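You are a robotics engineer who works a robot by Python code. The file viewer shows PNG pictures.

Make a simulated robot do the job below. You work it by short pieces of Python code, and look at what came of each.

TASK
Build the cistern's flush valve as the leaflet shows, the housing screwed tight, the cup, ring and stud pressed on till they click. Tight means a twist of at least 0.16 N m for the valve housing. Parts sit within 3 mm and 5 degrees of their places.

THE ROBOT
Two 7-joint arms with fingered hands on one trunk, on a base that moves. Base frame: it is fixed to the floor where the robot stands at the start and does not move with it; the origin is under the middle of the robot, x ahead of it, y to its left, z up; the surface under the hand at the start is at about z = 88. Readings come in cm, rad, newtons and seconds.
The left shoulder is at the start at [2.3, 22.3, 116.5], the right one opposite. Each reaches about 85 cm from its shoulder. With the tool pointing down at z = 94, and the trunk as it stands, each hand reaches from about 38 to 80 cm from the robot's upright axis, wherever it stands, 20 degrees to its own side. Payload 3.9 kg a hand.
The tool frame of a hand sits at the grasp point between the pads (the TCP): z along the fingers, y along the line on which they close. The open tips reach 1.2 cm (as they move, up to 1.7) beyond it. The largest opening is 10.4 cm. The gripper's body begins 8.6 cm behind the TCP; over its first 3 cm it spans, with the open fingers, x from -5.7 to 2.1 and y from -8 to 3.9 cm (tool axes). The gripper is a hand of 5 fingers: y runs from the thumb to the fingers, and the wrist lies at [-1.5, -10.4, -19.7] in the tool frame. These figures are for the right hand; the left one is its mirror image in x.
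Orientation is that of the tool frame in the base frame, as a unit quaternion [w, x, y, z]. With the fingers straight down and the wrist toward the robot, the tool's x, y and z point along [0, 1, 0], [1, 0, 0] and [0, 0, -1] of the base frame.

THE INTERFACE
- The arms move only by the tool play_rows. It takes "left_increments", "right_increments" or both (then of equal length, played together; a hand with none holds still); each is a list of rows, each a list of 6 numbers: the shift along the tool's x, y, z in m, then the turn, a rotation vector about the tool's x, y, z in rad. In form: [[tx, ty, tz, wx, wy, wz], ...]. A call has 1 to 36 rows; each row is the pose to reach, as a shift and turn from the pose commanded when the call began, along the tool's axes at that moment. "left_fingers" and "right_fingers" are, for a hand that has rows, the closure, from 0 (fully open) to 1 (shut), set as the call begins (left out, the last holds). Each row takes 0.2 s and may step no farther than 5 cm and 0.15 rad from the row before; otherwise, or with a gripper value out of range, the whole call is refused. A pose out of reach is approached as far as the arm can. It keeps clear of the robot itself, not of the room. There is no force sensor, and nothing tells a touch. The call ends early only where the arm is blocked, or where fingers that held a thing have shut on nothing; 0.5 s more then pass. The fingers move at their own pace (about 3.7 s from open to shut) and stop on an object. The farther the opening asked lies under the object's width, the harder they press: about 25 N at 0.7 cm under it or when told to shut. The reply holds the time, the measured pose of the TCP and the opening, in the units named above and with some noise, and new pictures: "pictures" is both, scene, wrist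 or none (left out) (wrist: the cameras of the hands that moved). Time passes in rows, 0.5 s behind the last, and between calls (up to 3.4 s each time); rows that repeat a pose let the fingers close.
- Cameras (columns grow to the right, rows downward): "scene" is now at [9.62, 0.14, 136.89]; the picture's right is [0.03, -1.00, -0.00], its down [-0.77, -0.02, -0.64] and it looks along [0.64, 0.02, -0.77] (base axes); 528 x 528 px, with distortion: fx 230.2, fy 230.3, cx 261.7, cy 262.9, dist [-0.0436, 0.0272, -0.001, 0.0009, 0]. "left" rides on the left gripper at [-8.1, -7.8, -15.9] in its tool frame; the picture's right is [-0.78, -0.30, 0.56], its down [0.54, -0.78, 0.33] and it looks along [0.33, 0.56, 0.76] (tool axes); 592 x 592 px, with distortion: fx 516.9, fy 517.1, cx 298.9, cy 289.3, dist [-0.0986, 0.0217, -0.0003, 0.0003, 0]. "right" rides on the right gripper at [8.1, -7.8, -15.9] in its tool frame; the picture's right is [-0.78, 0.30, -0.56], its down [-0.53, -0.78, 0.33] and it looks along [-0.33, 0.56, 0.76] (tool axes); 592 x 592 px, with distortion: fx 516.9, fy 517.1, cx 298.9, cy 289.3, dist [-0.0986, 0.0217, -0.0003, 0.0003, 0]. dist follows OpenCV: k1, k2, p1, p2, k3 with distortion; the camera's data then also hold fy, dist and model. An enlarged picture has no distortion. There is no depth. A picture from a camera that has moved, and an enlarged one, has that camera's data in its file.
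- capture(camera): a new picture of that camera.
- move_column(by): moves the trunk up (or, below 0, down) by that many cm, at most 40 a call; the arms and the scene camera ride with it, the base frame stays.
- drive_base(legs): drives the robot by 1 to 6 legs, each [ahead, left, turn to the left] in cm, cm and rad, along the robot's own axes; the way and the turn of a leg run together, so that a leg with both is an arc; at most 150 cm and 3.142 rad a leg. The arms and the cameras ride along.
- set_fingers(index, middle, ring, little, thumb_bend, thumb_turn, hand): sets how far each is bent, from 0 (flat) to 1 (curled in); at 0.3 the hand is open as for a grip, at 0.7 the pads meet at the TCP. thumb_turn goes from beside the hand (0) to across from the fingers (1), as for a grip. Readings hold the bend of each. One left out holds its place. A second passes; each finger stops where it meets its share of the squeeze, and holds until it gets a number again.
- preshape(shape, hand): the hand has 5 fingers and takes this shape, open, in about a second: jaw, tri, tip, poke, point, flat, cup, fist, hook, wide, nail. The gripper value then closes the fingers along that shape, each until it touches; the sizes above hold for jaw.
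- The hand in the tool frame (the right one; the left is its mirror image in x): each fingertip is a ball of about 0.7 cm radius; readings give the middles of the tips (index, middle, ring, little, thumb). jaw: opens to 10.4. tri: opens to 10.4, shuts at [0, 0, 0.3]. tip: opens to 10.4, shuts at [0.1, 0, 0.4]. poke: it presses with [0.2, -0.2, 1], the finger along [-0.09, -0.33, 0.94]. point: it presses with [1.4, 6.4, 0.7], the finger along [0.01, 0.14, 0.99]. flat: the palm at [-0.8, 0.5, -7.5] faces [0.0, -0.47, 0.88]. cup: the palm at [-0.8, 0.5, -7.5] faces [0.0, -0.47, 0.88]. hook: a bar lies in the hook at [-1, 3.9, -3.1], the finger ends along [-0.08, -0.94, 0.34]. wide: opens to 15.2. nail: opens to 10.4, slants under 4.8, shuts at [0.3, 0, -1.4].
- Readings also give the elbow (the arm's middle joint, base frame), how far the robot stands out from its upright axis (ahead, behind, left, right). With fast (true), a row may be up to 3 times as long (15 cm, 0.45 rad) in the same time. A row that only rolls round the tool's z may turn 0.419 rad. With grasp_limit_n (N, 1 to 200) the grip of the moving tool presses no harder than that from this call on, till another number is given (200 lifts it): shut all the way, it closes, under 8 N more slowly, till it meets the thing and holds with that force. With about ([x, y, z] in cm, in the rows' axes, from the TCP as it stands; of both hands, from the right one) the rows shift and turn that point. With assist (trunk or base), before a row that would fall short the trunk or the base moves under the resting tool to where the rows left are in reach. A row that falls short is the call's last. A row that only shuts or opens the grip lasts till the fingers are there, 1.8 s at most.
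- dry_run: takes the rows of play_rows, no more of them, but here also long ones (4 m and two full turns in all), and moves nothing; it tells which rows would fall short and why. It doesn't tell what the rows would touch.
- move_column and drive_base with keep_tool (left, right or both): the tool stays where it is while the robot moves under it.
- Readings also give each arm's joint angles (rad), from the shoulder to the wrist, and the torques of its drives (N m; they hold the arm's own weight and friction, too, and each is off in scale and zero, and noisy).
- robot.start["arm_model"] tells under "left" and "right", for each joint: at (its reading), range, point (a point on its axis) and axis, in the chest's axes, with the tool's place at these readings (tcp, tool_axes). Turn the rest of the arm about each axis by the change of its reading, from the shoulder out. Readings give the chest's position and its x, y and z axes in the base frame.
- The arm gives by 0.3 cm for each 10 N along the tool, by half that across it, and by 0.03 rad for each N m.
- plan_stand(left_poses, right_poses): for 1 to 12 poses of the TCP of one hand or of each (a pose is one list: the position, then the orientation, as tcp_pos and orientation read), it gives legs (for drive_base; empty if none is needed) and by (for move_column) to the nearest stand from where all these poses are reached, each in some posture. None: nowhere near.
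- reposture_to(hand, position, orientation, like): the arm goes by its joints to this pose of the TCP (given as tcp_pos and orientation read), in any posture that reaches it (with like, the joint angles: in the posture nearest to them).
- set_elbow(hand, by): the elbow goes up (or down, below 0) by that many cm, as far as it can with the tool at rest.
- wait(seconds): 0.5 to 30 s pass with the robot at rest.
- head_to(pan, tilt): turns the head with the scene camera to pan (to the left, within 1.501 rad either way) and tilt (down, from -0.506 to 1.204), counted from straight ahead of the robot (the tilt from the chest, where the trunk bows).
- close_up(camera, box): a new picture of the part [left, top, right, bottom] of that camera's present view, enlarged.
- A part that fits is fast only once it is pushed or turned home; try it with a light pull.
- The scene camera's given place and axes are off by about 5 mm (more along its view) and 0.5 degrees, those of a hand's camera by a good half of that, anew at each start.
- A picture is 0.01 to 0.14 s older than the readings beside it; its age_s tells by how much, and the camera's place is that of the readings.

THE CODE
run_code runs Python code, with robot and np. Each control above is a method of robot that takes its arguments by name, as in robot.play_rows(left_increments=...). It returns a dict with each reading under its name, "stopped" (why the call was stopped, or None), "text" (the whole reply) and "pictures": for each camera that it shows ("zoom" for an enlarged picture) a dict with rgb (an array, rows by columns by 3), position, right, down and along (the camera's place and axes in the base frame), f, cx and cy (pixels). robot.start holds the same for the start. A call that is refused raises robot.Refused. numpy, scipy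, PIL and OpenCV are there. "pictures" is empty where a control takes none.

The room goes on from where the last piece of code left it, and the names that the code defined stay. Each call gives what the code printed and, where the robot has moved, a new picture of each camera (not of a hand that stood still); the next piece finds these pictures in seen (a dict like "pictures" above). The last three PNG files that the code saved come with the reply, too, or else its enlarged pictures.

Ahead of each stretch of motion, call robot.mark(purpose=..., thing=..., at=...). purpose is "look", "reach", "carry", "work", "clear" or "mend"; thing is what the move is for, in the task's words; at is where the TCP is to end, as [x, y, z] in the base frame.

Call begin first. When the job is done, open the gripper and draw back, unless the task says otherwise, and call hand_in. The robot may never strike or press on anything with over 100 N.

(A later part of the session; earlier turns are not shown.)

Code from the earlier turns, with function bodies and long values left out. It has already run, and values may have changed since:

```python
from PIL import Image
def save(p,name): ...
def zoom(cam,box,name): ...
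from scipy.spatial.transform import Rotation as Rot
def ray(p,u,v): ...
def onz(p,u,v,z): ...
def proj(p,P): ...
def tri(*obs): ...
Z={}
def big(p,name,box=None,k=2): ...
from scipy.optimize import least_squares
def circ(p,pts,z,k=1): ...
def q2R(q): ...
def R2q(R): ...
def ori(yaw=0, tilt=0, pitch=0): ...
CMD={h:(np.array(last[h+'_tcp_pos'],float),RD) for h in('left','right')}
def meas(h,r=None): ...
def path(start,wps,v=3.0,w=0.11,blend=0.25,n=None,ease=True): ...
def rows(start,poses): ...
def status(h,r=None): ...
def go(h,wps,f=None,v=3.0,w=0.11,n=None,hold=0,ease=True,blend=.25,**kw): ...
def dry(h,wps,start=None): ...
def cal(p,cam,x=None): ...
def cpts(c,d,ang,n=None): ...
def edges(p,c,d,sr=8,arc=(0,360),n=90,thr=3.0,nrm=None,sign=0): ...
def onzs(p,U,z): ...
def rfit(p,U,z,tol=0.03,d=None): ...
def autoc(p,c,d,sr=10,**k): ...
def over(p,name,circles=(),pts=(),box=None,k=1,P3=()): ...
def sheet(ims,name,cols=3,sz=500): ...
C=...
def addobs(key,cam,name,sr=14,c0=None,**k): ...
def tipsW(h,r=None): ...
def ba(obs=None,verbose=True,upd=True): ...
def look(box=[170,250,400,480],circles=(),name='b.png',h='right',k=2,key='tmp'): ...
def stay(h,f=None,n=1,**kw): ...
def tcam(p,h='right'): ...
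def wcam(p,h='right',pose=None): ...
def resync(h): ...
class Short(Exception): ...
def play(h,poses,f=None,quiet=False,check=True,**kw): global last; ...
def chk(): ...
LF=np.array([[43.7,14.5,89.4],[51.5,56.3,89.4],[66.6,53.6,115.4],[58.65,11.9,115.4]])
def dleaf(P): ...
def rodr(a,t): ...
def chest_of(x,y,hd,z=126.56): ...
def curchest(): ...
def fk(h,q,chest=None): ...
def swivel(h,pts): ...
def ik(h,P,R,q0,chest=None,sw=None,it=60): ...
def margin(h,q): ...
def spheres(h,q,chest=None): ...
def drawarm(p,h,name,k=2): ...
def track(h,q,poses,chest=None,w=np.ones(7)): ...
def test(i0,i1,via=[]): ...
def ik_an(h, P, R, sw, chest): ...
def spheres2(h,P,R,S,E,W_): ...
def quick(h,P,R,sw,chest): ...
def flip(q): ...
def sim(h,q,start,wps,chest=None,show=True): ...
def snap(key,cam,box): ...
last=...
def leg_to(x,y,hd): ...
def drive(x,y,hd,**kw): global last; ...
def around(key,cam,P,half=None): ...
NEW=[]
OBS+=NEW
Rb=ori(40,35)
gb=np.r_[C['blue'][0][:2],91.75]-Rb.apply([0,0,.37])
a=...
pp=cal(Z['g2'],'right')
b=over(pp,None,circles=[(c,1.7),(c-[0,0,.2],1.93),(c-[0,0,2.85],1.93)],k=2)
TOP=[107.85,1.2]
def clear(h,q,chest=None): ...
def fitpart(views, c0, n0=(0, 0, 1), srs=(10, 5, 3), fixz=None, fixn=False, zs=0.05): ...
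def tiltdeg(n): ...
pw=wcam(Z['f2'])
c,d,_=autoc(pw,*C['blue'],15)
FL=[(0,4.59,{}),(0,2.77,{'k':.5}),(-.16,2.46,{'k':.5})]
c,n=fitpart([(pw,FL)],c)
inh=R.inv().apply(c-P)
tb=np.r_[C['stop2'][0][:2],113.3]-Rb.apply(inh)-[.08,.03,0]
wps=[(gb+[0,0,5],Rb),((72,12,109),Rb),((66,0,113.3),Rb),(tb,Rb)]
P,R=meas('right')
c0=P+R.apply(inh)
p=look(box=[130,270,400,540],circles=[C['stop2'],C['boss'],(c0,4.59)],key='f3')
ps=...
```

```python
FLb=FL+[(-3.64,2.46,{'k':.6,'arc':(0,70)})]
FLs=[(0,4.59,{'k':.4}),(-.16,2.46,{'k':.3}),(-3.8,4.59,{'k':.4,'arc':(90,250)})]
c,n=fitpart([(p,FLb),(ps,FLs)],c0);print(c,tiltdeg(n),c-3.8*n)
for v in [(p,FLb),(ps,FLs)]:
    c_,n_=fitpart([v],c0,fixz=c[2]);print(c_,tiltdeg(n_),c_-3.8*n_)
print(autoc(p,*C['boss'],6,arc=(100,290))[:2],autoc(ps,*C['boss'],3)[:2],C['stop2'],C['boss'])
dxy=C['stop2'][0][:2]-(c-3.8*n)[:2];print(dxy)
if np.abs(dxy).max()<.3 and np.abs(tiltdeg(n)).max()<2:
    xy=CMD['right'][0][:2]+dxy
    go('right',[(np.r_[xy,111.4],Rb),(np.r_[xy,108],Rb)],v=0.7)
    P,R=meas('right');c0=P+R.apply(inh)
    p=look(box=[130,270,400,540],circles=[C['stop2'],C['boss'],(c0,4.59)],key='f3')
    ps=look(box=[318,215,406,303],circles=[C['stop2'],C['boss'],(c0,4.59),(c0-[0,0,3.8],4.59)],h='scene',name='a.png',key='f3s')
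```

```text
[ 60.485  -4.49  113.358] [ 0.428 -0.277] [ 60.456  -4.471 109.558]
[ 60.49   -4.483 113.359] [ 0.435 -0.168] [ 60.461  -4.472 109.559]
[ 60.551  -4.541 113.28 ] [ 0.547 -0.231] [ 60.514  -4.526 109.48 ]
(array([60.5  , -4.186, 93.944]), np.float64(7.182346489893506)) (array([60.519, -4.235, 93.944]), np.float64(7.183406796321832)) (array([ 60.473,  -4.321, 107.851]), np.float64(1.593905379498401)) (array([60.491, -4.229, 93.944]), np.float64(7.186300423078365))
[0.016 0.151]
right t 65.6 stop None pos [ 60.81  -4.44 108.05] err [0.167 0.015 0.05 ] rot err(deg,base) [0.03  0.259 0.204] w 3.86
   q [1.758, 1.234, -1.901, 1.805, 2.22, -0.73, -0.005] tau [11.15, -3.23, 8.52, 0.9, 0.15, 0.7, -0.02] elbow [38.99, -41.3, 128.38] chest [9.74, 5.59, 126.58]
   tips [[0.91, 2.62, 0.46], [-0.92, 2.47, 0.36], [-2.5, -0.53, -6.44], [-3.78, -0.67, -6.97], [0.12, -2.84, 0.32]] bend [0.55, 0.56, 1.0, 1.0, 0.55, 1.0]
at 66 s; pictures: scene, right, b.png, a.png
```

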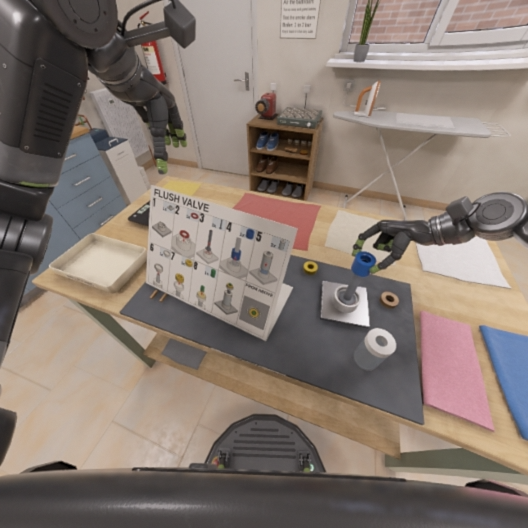

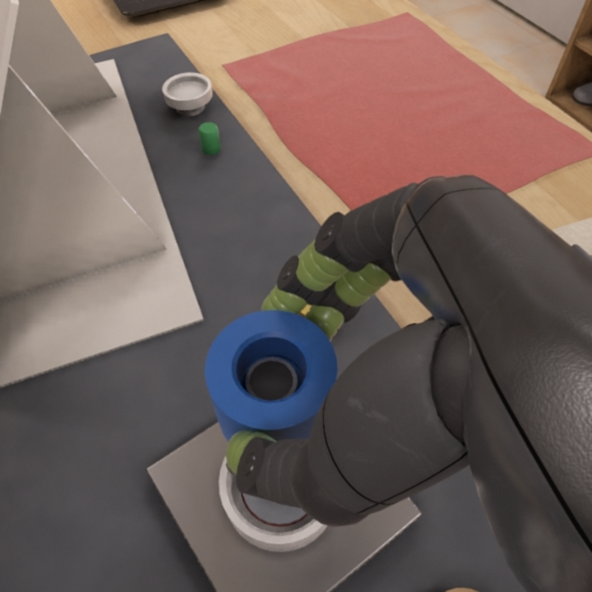

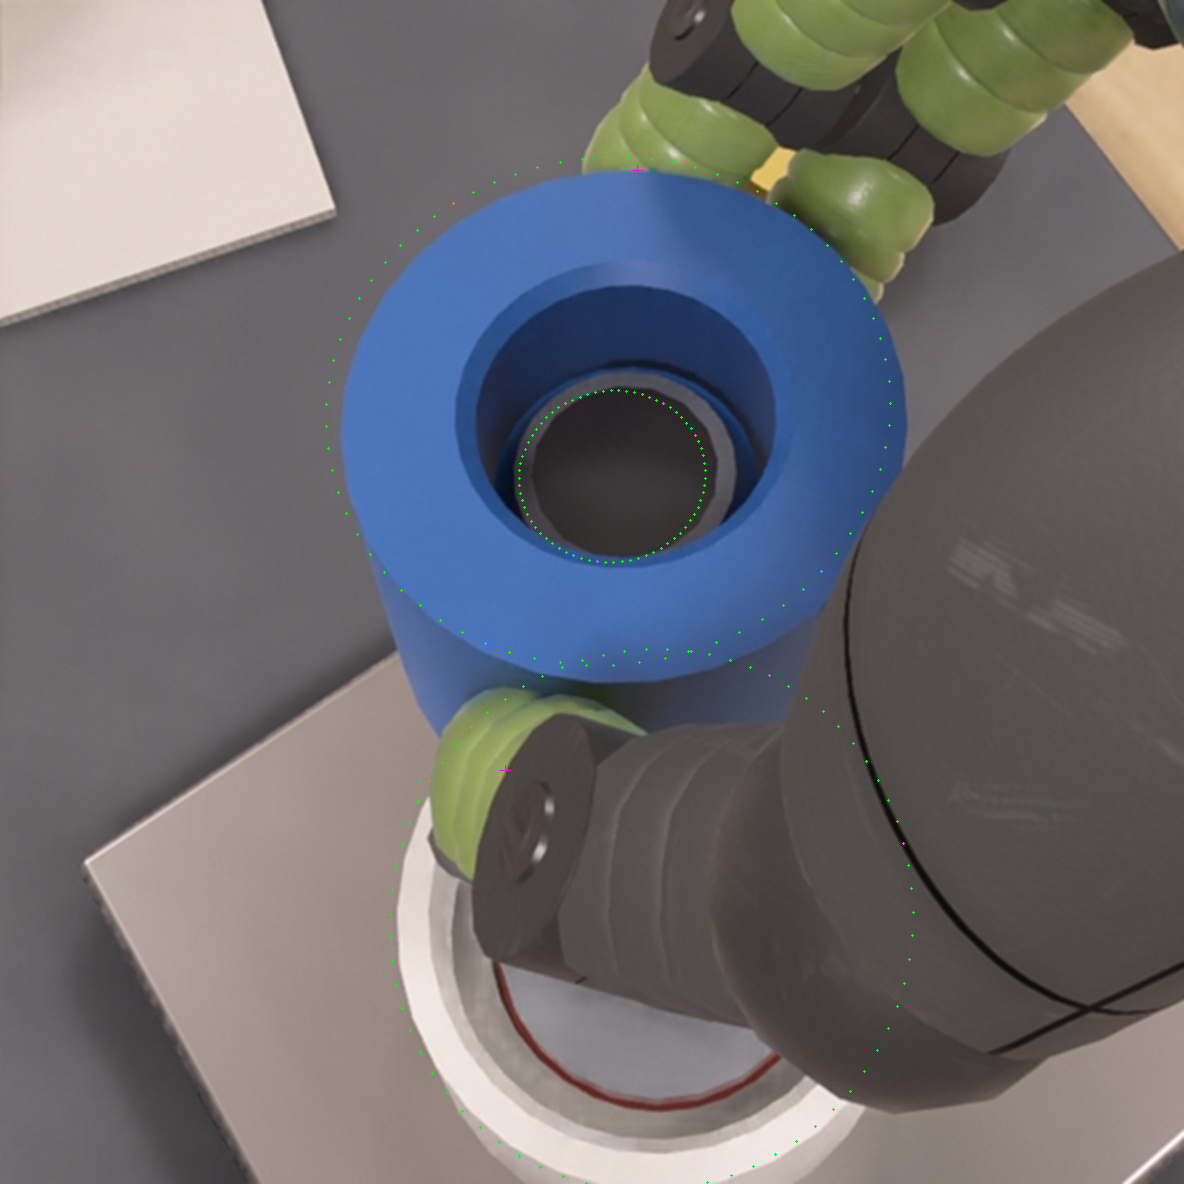

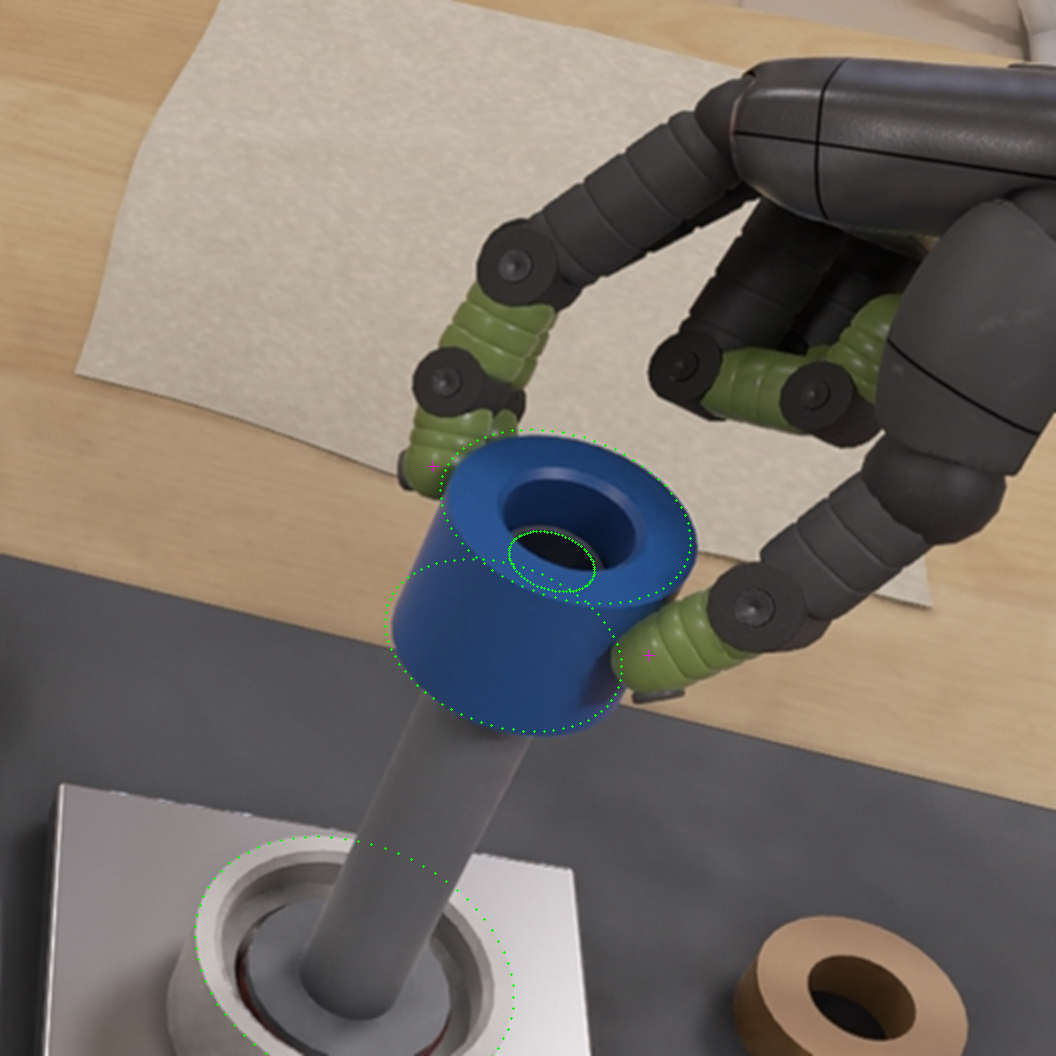

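```python
xy=xy+[0,0.03]
go('right',[(np.r_[xy,96.1],Rb)],v=1.4)
P,R=meas('right');c0=np.r_[C['stop2'][0][:2],97.03]
p=look(box=[100,130,450,480],circles=[C['stop2'],C['boss'],(c0,4.59)],key='f3')
ps=look(box=[305,245,393,333],circles=[C['stop2'],C['boss'],(c0,4.59),(c0-[0,0,3.8],4.59)],h='scene',name='a.png',key='f3s')
```

```text
right t 68.2 stop None pos [60.88 -4.44 96.02] err [ 0.237 -0.015 -0.08 ] rot err(deg,base) [0.047 0.131 0.388] w 3.86
   q [1.44, 1.159, -1.885, 1.693, 2.32, -0.531, -0.293] tau [12.02, -0.21, 8.12, 1.82, 0.12, 0.48, 0.09] elbow [40.56, -39.42, 124.15] chest [9.9, 5.55, 126.6]
   tips [[0.91, 2.62, 0.46], [-0.92, 2.47, 0.36], [-2.5, -0.53, -6.44], [-3.78, -0.67, -6.97], [0.12, -2.84, 0.32]] bend [0.55, 0.56, 1.0, 1.0, 0.55, 1.0]
at 68 s; pictures: scene, right, b.png, a.png
```

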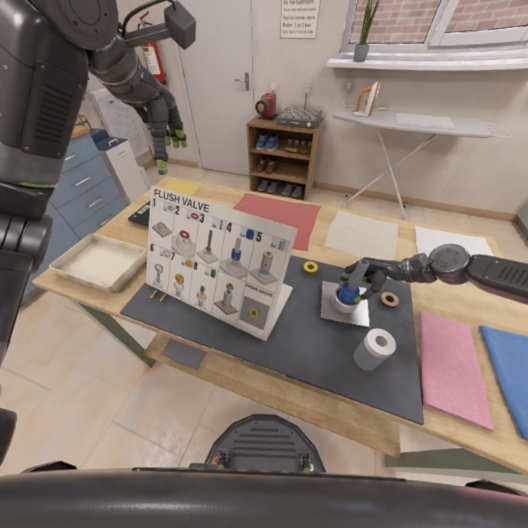

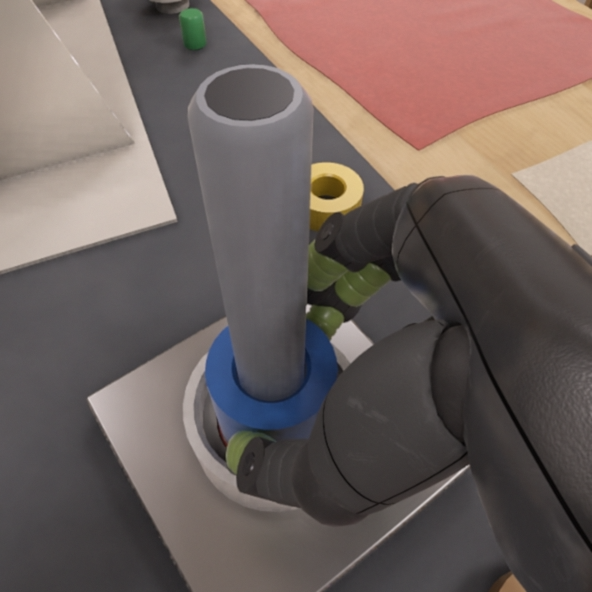

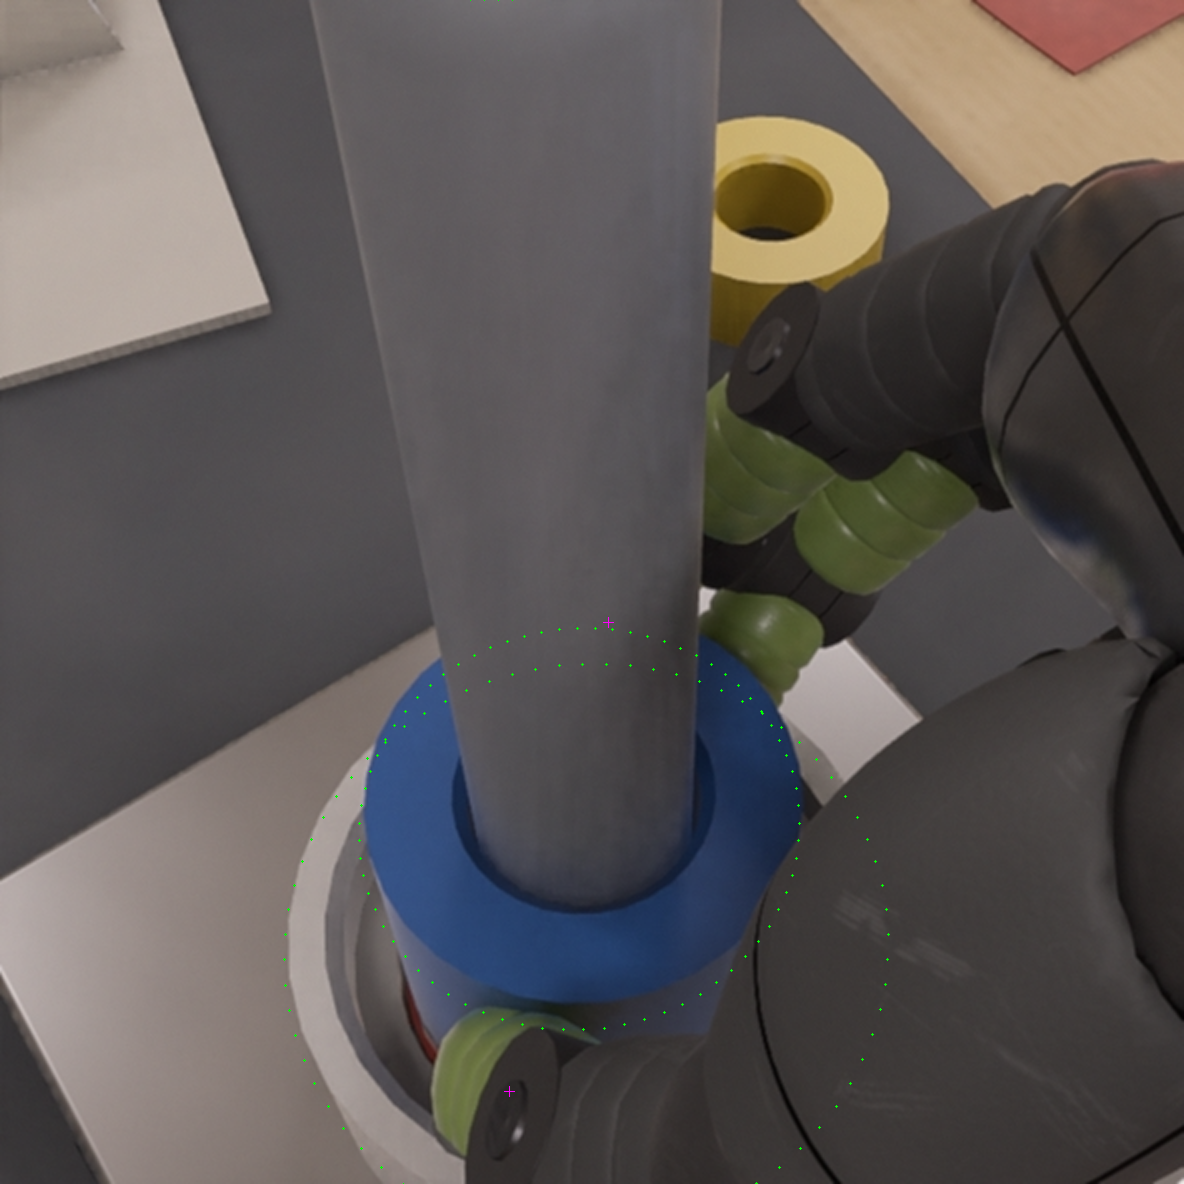

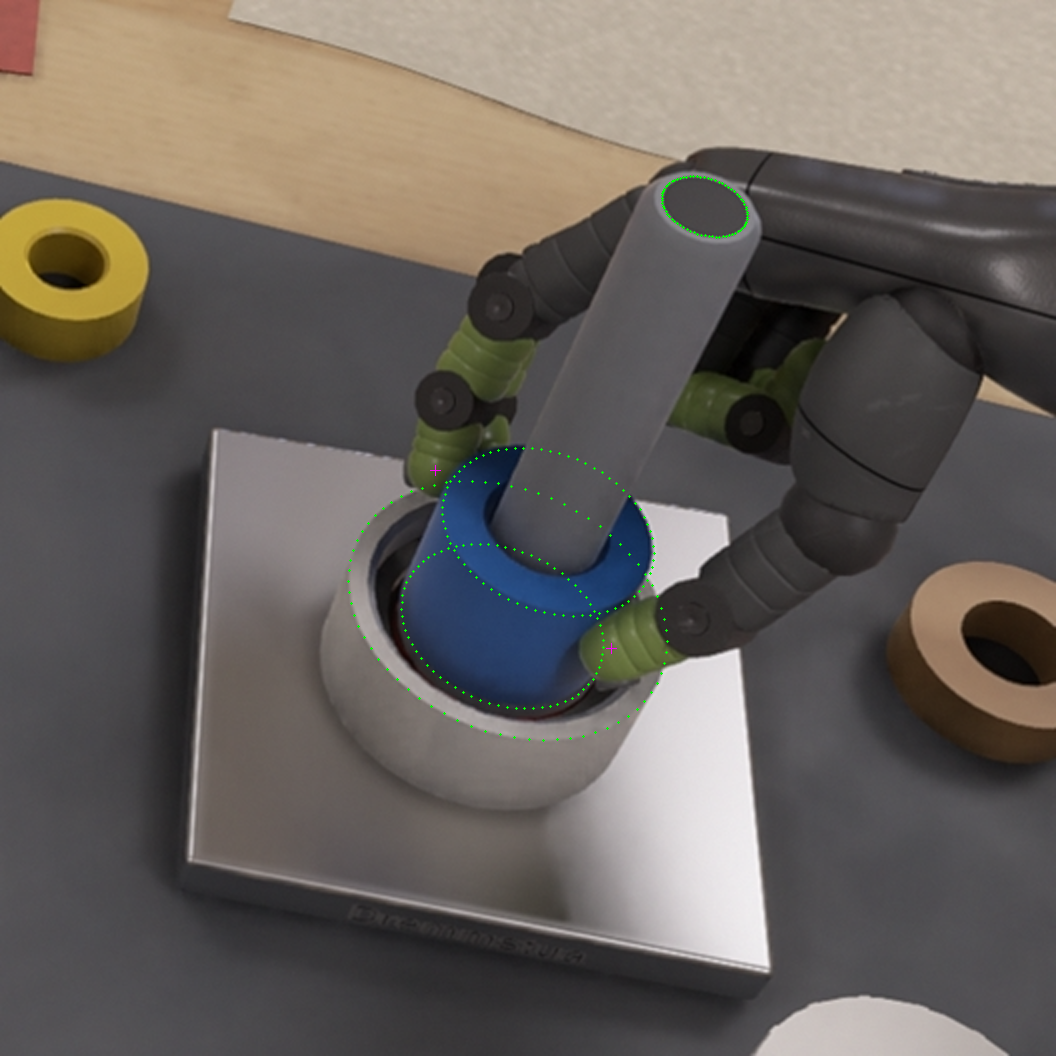

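```python
hx=C['hhole'][0][:2];ax0=C['boss'][0][:2]
wps=[((64.8,-10,103),ori(40,35)),((57,-17,108),ori(75,15)),(np.r_[hx,104],ori(110))]
more=[(np.r_[hx,99.1],ori(110)),(np.r_[hx,119.5],ori(110)),(np.r_[ax0,119.5],ori(110)),(np.r_[ax0,103],ori(110))]
sim('right',last['right_joint angles'],CMD['right'],wps+more+[(np.r_[ax0,103],ori(y)) for y in (40,-30,40,110,130,150)])
r=dry('right',wps+more+[(np.r_[ax0,103],ori(y)) for y in (40,0,-20,-30,-40)])
r=dry('right',wps+more+[(np.r_[ax0,103],ori(y)) for y in (120,130,140,150,160)])
```

```text
[ 64.8 -10.  103. ] q [ 1.56  1.23 -1.81  1.56  2.38 -0.8  -0.33] sw 11 err 0.0 minclear (9.0, 'cam-stem') margin (0.48, 5)
   [ 57 -17 108] q [ 1.72  1.41 -1.74  1.75  2.22 -1.23 -0.75] sw 2 err 0.0 minclear (16.7, 'cam-stem') margin (0.49, 5)
   [ 46.178 -10.358 104.   ] q [ 1.66  1.43 -1.77  2.19  2.07 -1.1  -1.06] sw 4 err 0.0 minclear (15.9, 'fing') margin (0.32, 4)
   [ 46.178 -10.358  99.1  ] q [ 1.56  1.4  -1.84  2.16  2.   -0.98 -1.13] sw 8 err 0.0 minclear (15.9, 'fing') margin (0.32, 4)
   [ 46.178 -10.358 119.5  ] q [ 1.94  1.37 -1.54  2.11  2.33 -1.44 -0.83] sw -9 err 0.0 minclear (15.9, 'fing') margin (0.31, 4)
   [ 60.491  -4.229 119.5  ] q [ 1.85  0.95 -1.59  1.55  2.29 -1.45 -1.02] sw -3 err 0.0 minclear (10.7, 'fing') margin (0.45, 4)
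   [ 60.491  -4.229 103.   ] q [ 1.57  0.99 -1.69  1.62  2.17 -1.16 -1.2 ] sw 5 err 0.0 minclear (9.0, 'fing') margin (0.58, 6)
   [ 60.491  -4.229 103.   ] q [ 1.72  1.15 -1.88  2.11  1.12 -0.85  0.7 ] sw 8 err 0.0 minclear (12.0, 'fing') margin (0.4, 4)
   [ 60.491  -4.229 103.   ] q [ 1.64  0.79 -1.79  2.1   0.97 -1.73  2.09] sw 8 err 0.0 minclear (4.1, 'cam') margin (0.28, 6)
   [ 60.491  -4.229 103.   ] q [ 1.72  1.15 -1.88  2.11  1.12 -0.85  0.7 ] sw 8 err 0.0 minclear (4.4, 'cam') margin (0.31, 6)
   [ 60.491  -4.229 103.   ] q [ 1.6   0.99 -1.73  1.62  2.18 -1.15 -1.21] sw 6 err 0.0 minclear (12.0, 'fing') margin (0.42, 4)
   [ 60.491  -4.229 103.   ] q [ 1.58  0.88 -1.7   1.47  2.24 -1.38 -1.53] sw 6 err 0.0 minclear (10.5, 'fing') margin (0.63, 5)
   [ 60.491  -4.229 103.   ] q [ 1.57  0.77 -1.7   1.35  2.23 -1.59 -1.81] sw 6 err 0.0 minclear (10.1, 'fing') margin (0.41, 6)
every row is in reach
right fingertips at the last pose, as now bent (base frame): [[63.3, -5.3, 102.6], [62.0, -6.6, 102.6], [58.7, -5.9, 109.5], [57.9, -6.8, 110.0], [58.5, -2.4, 102.7]]
every row is in reach
right fingertips at the last pose, as now bent (base frame): [[57.9, -4.3, 102.6], [58.6, -2.6, 102.6], [62.0, -2.1, 109.5], [62.5, -1.0, 110.0], [63.4, -5.4, 102.7]]
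at 68 s; pictures: scene
```

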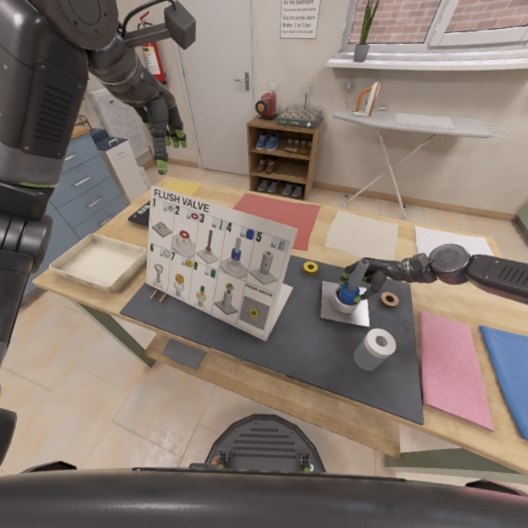

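```python
def camfore(q):
    sp=spheres('right',q);A=[s_ for s_ in sp if s_[2]=='cam'][0];return min(np.linalg.norm(A[0]-b[0])-A[1]-b[1] for b in sp if b[2]=='fore')
print([round(camfore(q),1) for q in ([1.6,0.99,-1.73,1.62,2.18,-1.15,-1.21],[1.58,0.88,-1.7,1.47,2.24,-1.38,-1.53],[1.57,0.77,-1.7,1.35,2.23,-1.59,-1.81],[1.85,0.95,-1.59,1.55,2.29,-1.45,-1.02])])
robot.mark(purpose='clear',thing='blue float',at=[64.8,-10,103])
stay('right',0.28,1)
robot.mark(purpose='reach',thing='valve housing',at=[46.18,-10.36,99.0])
Rh=ori(110)
go('right',wps,f=0.2,blend=.45,hold=1)
C['htop']=(C['hhole'][0],5.87)
p=look(box=[100,260,380,540],circles=[C['hhole'],C['htop']],key='h2');print(autoc(p,*C['hhole'],15)[:2],autoc(wcam(Z['h2']),*C['hhole'],15)[:2],autoc(p,*C['htop'],15)[:2])
ps=look(box=[305,245,393,333],circles=[C['stop2'],C['boss'],(c0,4.59)],h='scene',name='a.png',key='f4s');print(autoc(ps,c0,4.59,4)[:2],autoc(ps,*C['stop2'],4,sign=1)[:2],autoc(ps,*C['boss'],4)[:2])
```

```text
[np.float64(1.2), np.float64(-1.1), np.float64(-1.9), np.float64(0.1)]
right t 69.9 stop None pos [60.88 -4.44 96.04] err [ 0.237 -0.015 -0.06 ] rot err(deg,base) [0.062 0.245 0.303] w 7.62
   q [1.442, 1.159, -1.885, 1.693, 2.318, -0.531, -0.291] tau [12.07, 0.15, 8.09, 2.16, 0.12, 0.39, 0.05] elbow [40.61, -39.67, 124.17] chest [9.9, 5.56, 126.6]
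   tips [[0.9, 4.46, 0.44], [-0.75, 4.46, 0.47], [-2.54, -0.7, -5.63], [-3.59, -0.96, -6.29], [0.01, -4.62, 0.35]] bend [0.41, 0.41, 0.95, 0.97, 0.41, 0.99]
right t 74.2 stop None pos [ 46.33 -10.48 104.05] err [ 0.152 -0.122  0.05 ] rot err(deg,base) [0.186 0.266 0.282] w 8.42
   q [1.649, 1.421, -1.754, 2.182, 2.08, -1.11, -1.065] tau [8.04, -1.81, 7.35, 2.0, 0.26, 0.29, 0.02] elbow [33.92, -44.5, 126.58] chest [9.7, 5.46, 126.68]
   tips [[0.78, 4.81, 0.4], [-0.83, 4.77, 0.43], [-2.52, -0.74, -5.53], [-3.66, -0.71, -6.22], [0.02, -5.04, 0.4]] bend [0.38, 0.38, 0.95, 0.96, 0.38, 0.98]
(array([ 46.137, -10.436,  99.653]), np.float64(2.4910516786302273)) (array([ 46.099, -10.389,  99.653]), np.float64(2.4986211882384657)) (array([ 46.141, -10.437,  99.653]), np.float64(5.835118875826909))
(array([60.52 , -4.218, 97.03 ]), np.float64(4.5894080030184705)) (array([ 60.478,  -4.321, 107.851]), np.float64(1.5871752313774397)) (array([60.5  , -4.233, 93.944]), np.float64(7.179457281823047))
at 74 s; pictures: scene, right, b.png, a.png
```

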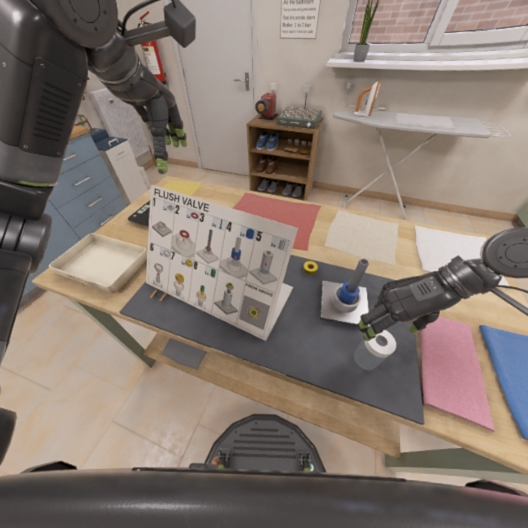

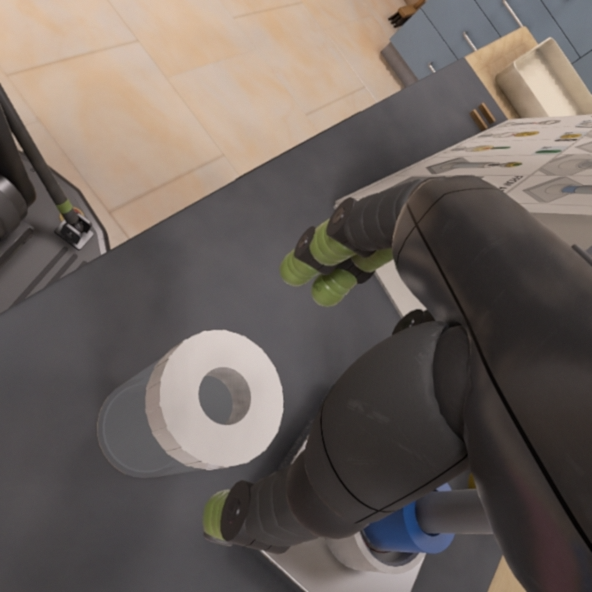

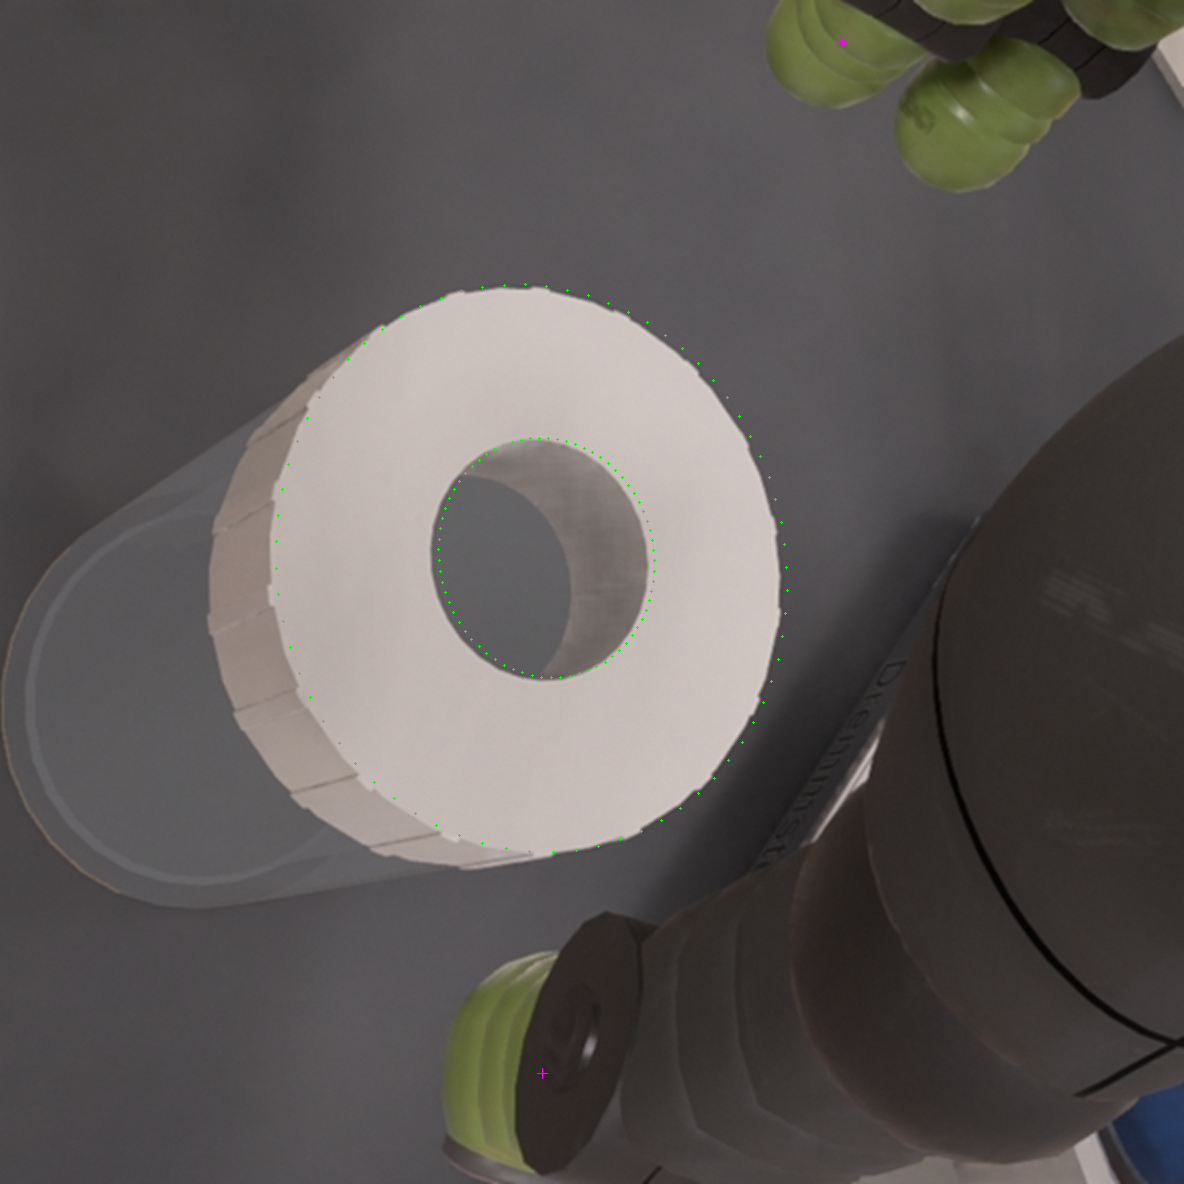

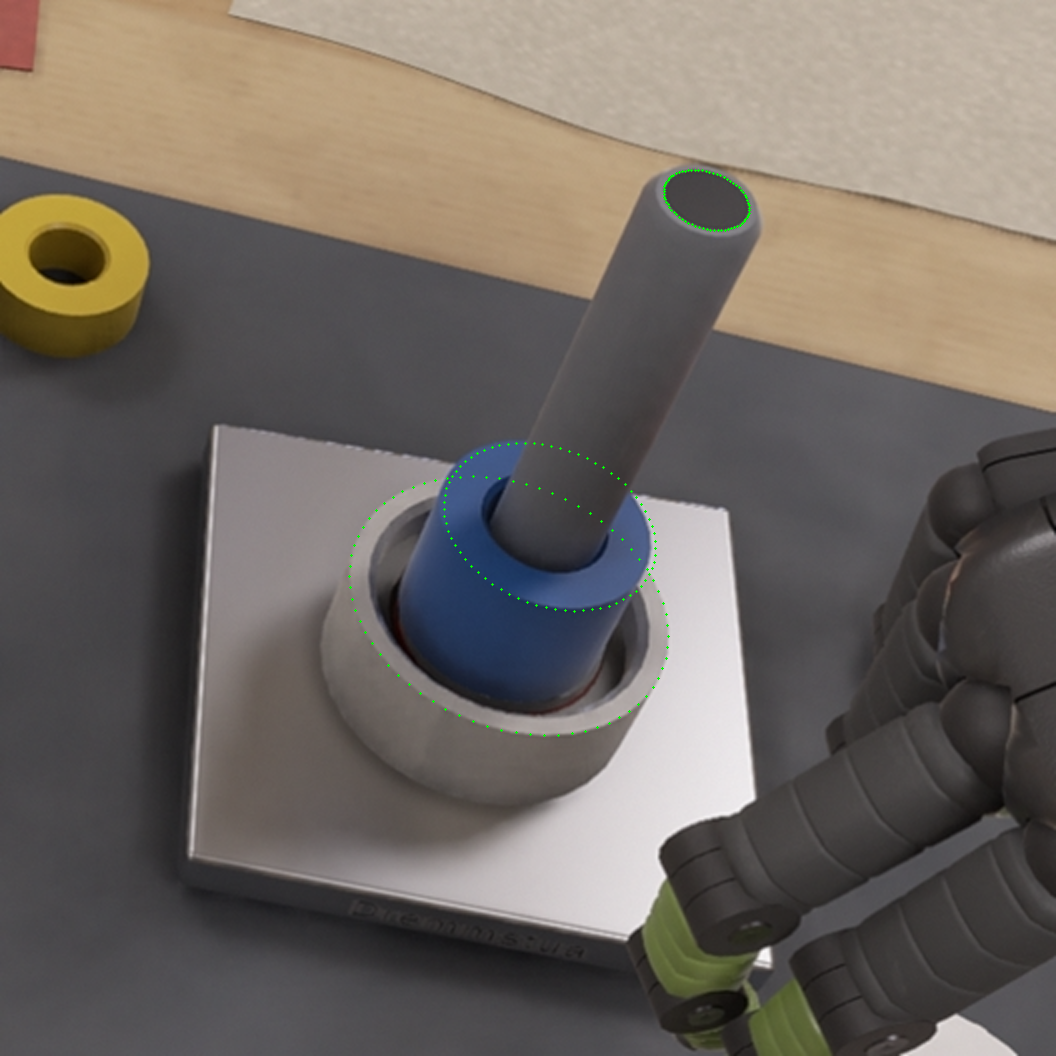

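```python
CMD['right']=(CMD['right'][0]+[.18,-.06,-.01],Rot.from_rotvec(np.radians([.08,.24,.3]))*CMD['right'][1])
Rh=ori(95);hx=np.array([46.14,-10.38])
go('right',[(np.r_[hx,99.15],Rh)],v=1.3,f=0.3,grasp_limit_n=12)
stay('right',1.0,2)
p=look(box=[130,260,400,530],circles=[C['hhole'],C['htop']],key='h3');pw=wcam(Z['h3']);print(autoc(p,*C['hhole'],15)[:2],autoc(pw,*C['hhole'],15)[:2],autoc(pw,np.r_[hx,89.25],5.75,10,arc=(110,280),thr=1)[:2])
```

```text
right t 75.6 stop None pos [ 46.28 -10.38  99.2 ] err [0.14 0.   0.05] rot err(deg,base) [ 0.015 -0.343  0.158] w 7.42
   q [1.539, 1.484, -1.822, 2.253, 1.855, -0.857, -0.833] tau [6.64, -1.09, 6.7, 2.31, 0.27, 0.53, 0.04] elbow [31.98, -45.3, 125.95] chest [9.67, 5.44, 126.68]
   tips [[0.89, 4.37, 0.37], [-0.8, 4.28, 0.49], [-2.52, -0.74, -5.53], [-3.65, -0.83, -6.22], [0.03, -4.4, 0.32]] bend [0.41, 0.42, 0.95, 0.96, 0.42, 0.99]
right t 78.0 stop None pos [ 46.3  -10.37  99.19] err [0.16 0.01 0.04] rot err(deg,base) [ 0.015 -0.343  0.158] w 4.94
   q [1.539, 1.484, -1.822, 2.253, 1.855, -0.857, -0.834] tau [7.22, -0.71, 7.08, 2.66, 0.21, 0.49, 0.13] elbow [31.98, -45.3, 125.95] chest [9.69, 5.45, 126.68]
   tips [[0.9, 3.1, 0.39], [-0.92, 3.08, 0.41], [-2.49, -0.73, -6.34], [-3.65, -0.82, -6.88], [-0.07, -3.5, 0.39]] bend [0.52, 0.52, 1.0, 1.0, 0.51, 1.0]
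(array([ 46.174, -10.503,  99.653]), np.float64(2.52790266738747)) (array([ 46.276, -10.449,  99.653]), np.float64(2.5188326909280923)) (array([ 46.251, -10.245,  89.25 ]), np.float64(5.854721274144015))
at 78 s; pictures: scene, right, b.png
```

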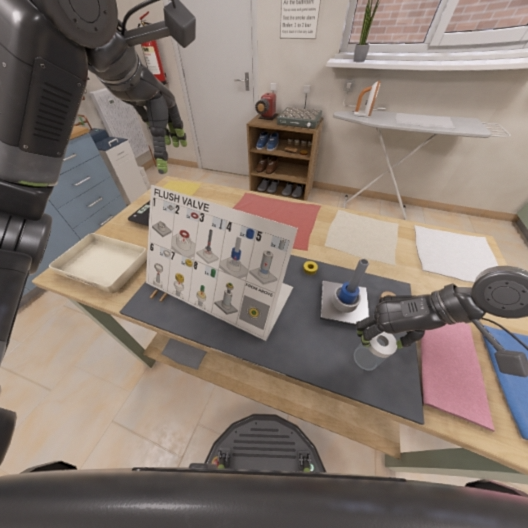

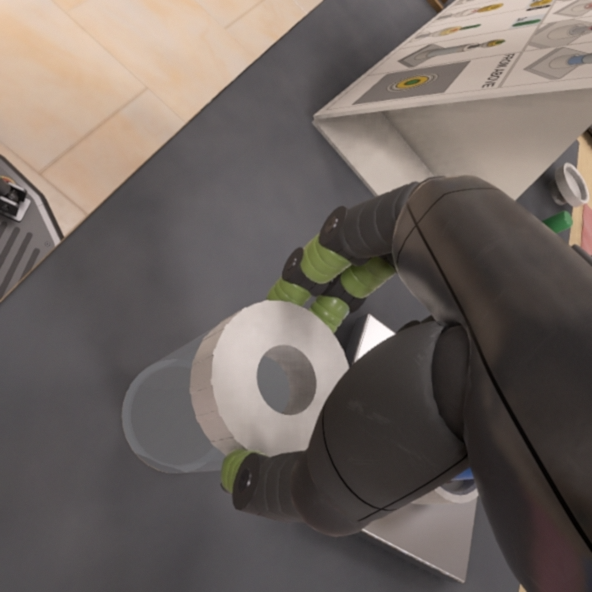

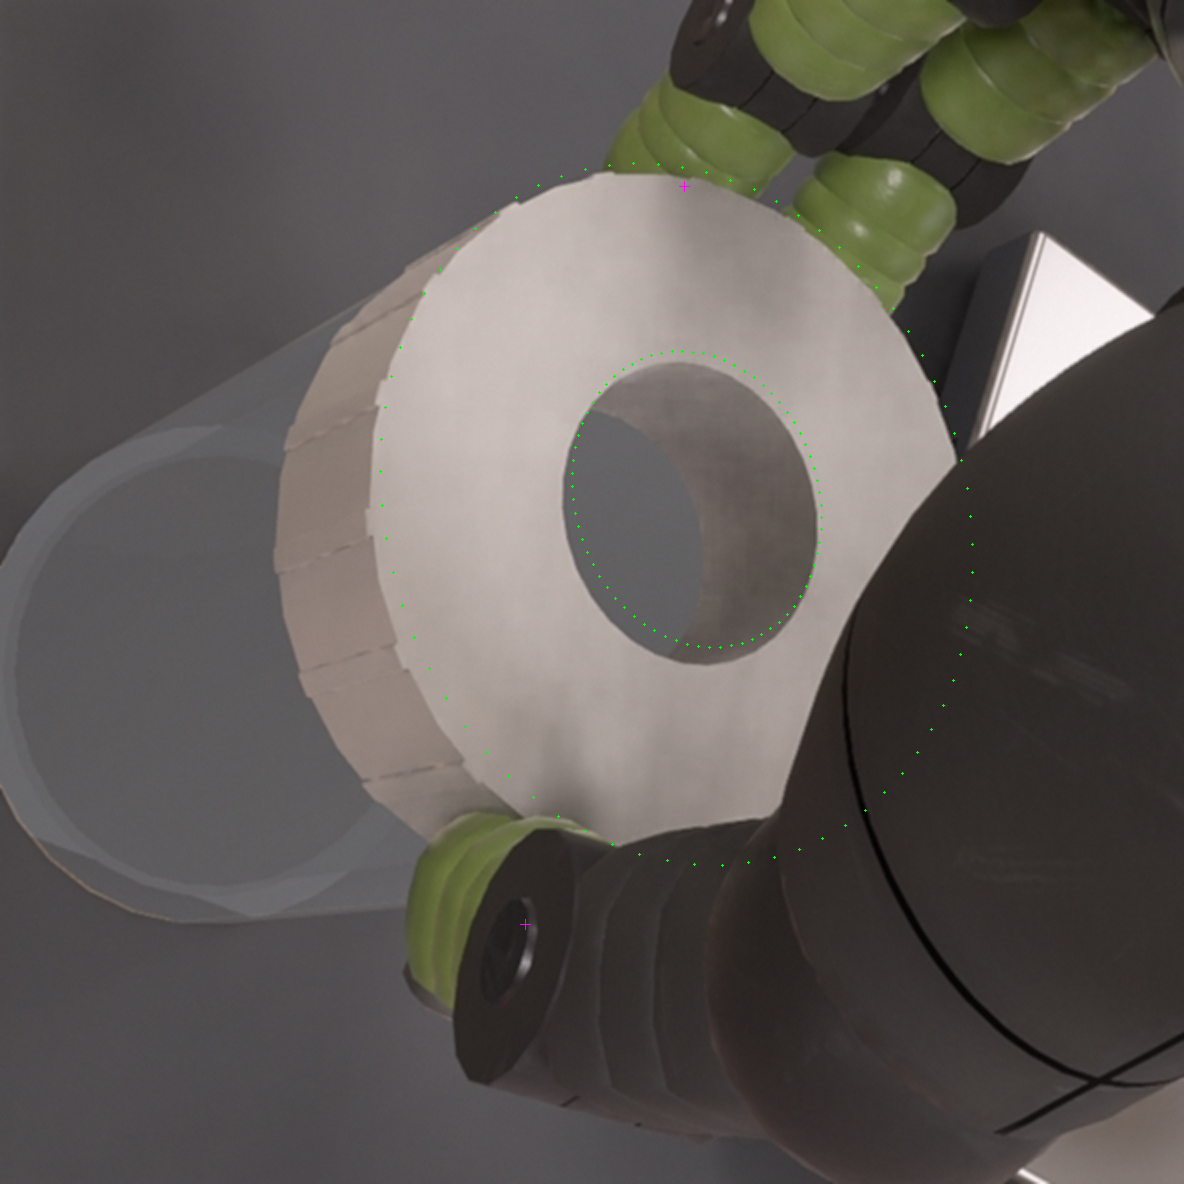

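```python
robot.mark(purpose='carry',thing='valve housing',at=[60.49,-4.25,103.3])
go('right',[((46.3,-10.3,116),ori(90)),((53,-7.5,120.5),ori(88)),((60.4,-4.2,120.5),ori(88)),((60.4,-4.2,110.6),Rh)],v=2.5,blend=.3,hold=1)
P,R=meas('right');c0=P+R.apply([0,-.1,-.6])
p=look(box=[60,270,380,590],circles=[C['stop2'],C['boss'],(c0,2.49),(c0-[0,0,10.4],5.75)],key='h4')
ps=look(box=[308,232,396,320],circles=[C['stop2'],C['boss'],(c0,2.49),(c0-[0,0,10.4],5.75)],h='scene',name='a.png',key='h4s')
```

```text
right t 82.8 stop None pos [ 60.5   -4.16 110.67] err [0.1  0.04 0.07] rot err(deg,base) [ 0.114  0.005 -0.071] w 4.86
   q [1.73, 1.07, -1.66, 1.742, 2.112, -1.138, -0.824] tau [12.99, -2.87, 8.8, 0.35, 0.32, 0.45, 0.06] elbow [42.91, -37.66, 129.3] chest [9.9, 5.52, 126.64]
   tips [[0.77, 3.08, 0.39], [-0.92, 3.08, 0.41], [-2.49, -0.43, -6.5], [-3.73, -0.66, -7.1], [-0.07, -3.5, 0.39]] bend [0.51, 0.52, 1.0, 1.0, 0.51, 1.0]
at 83 s; pictures: scene, right, b.png, a.png
```

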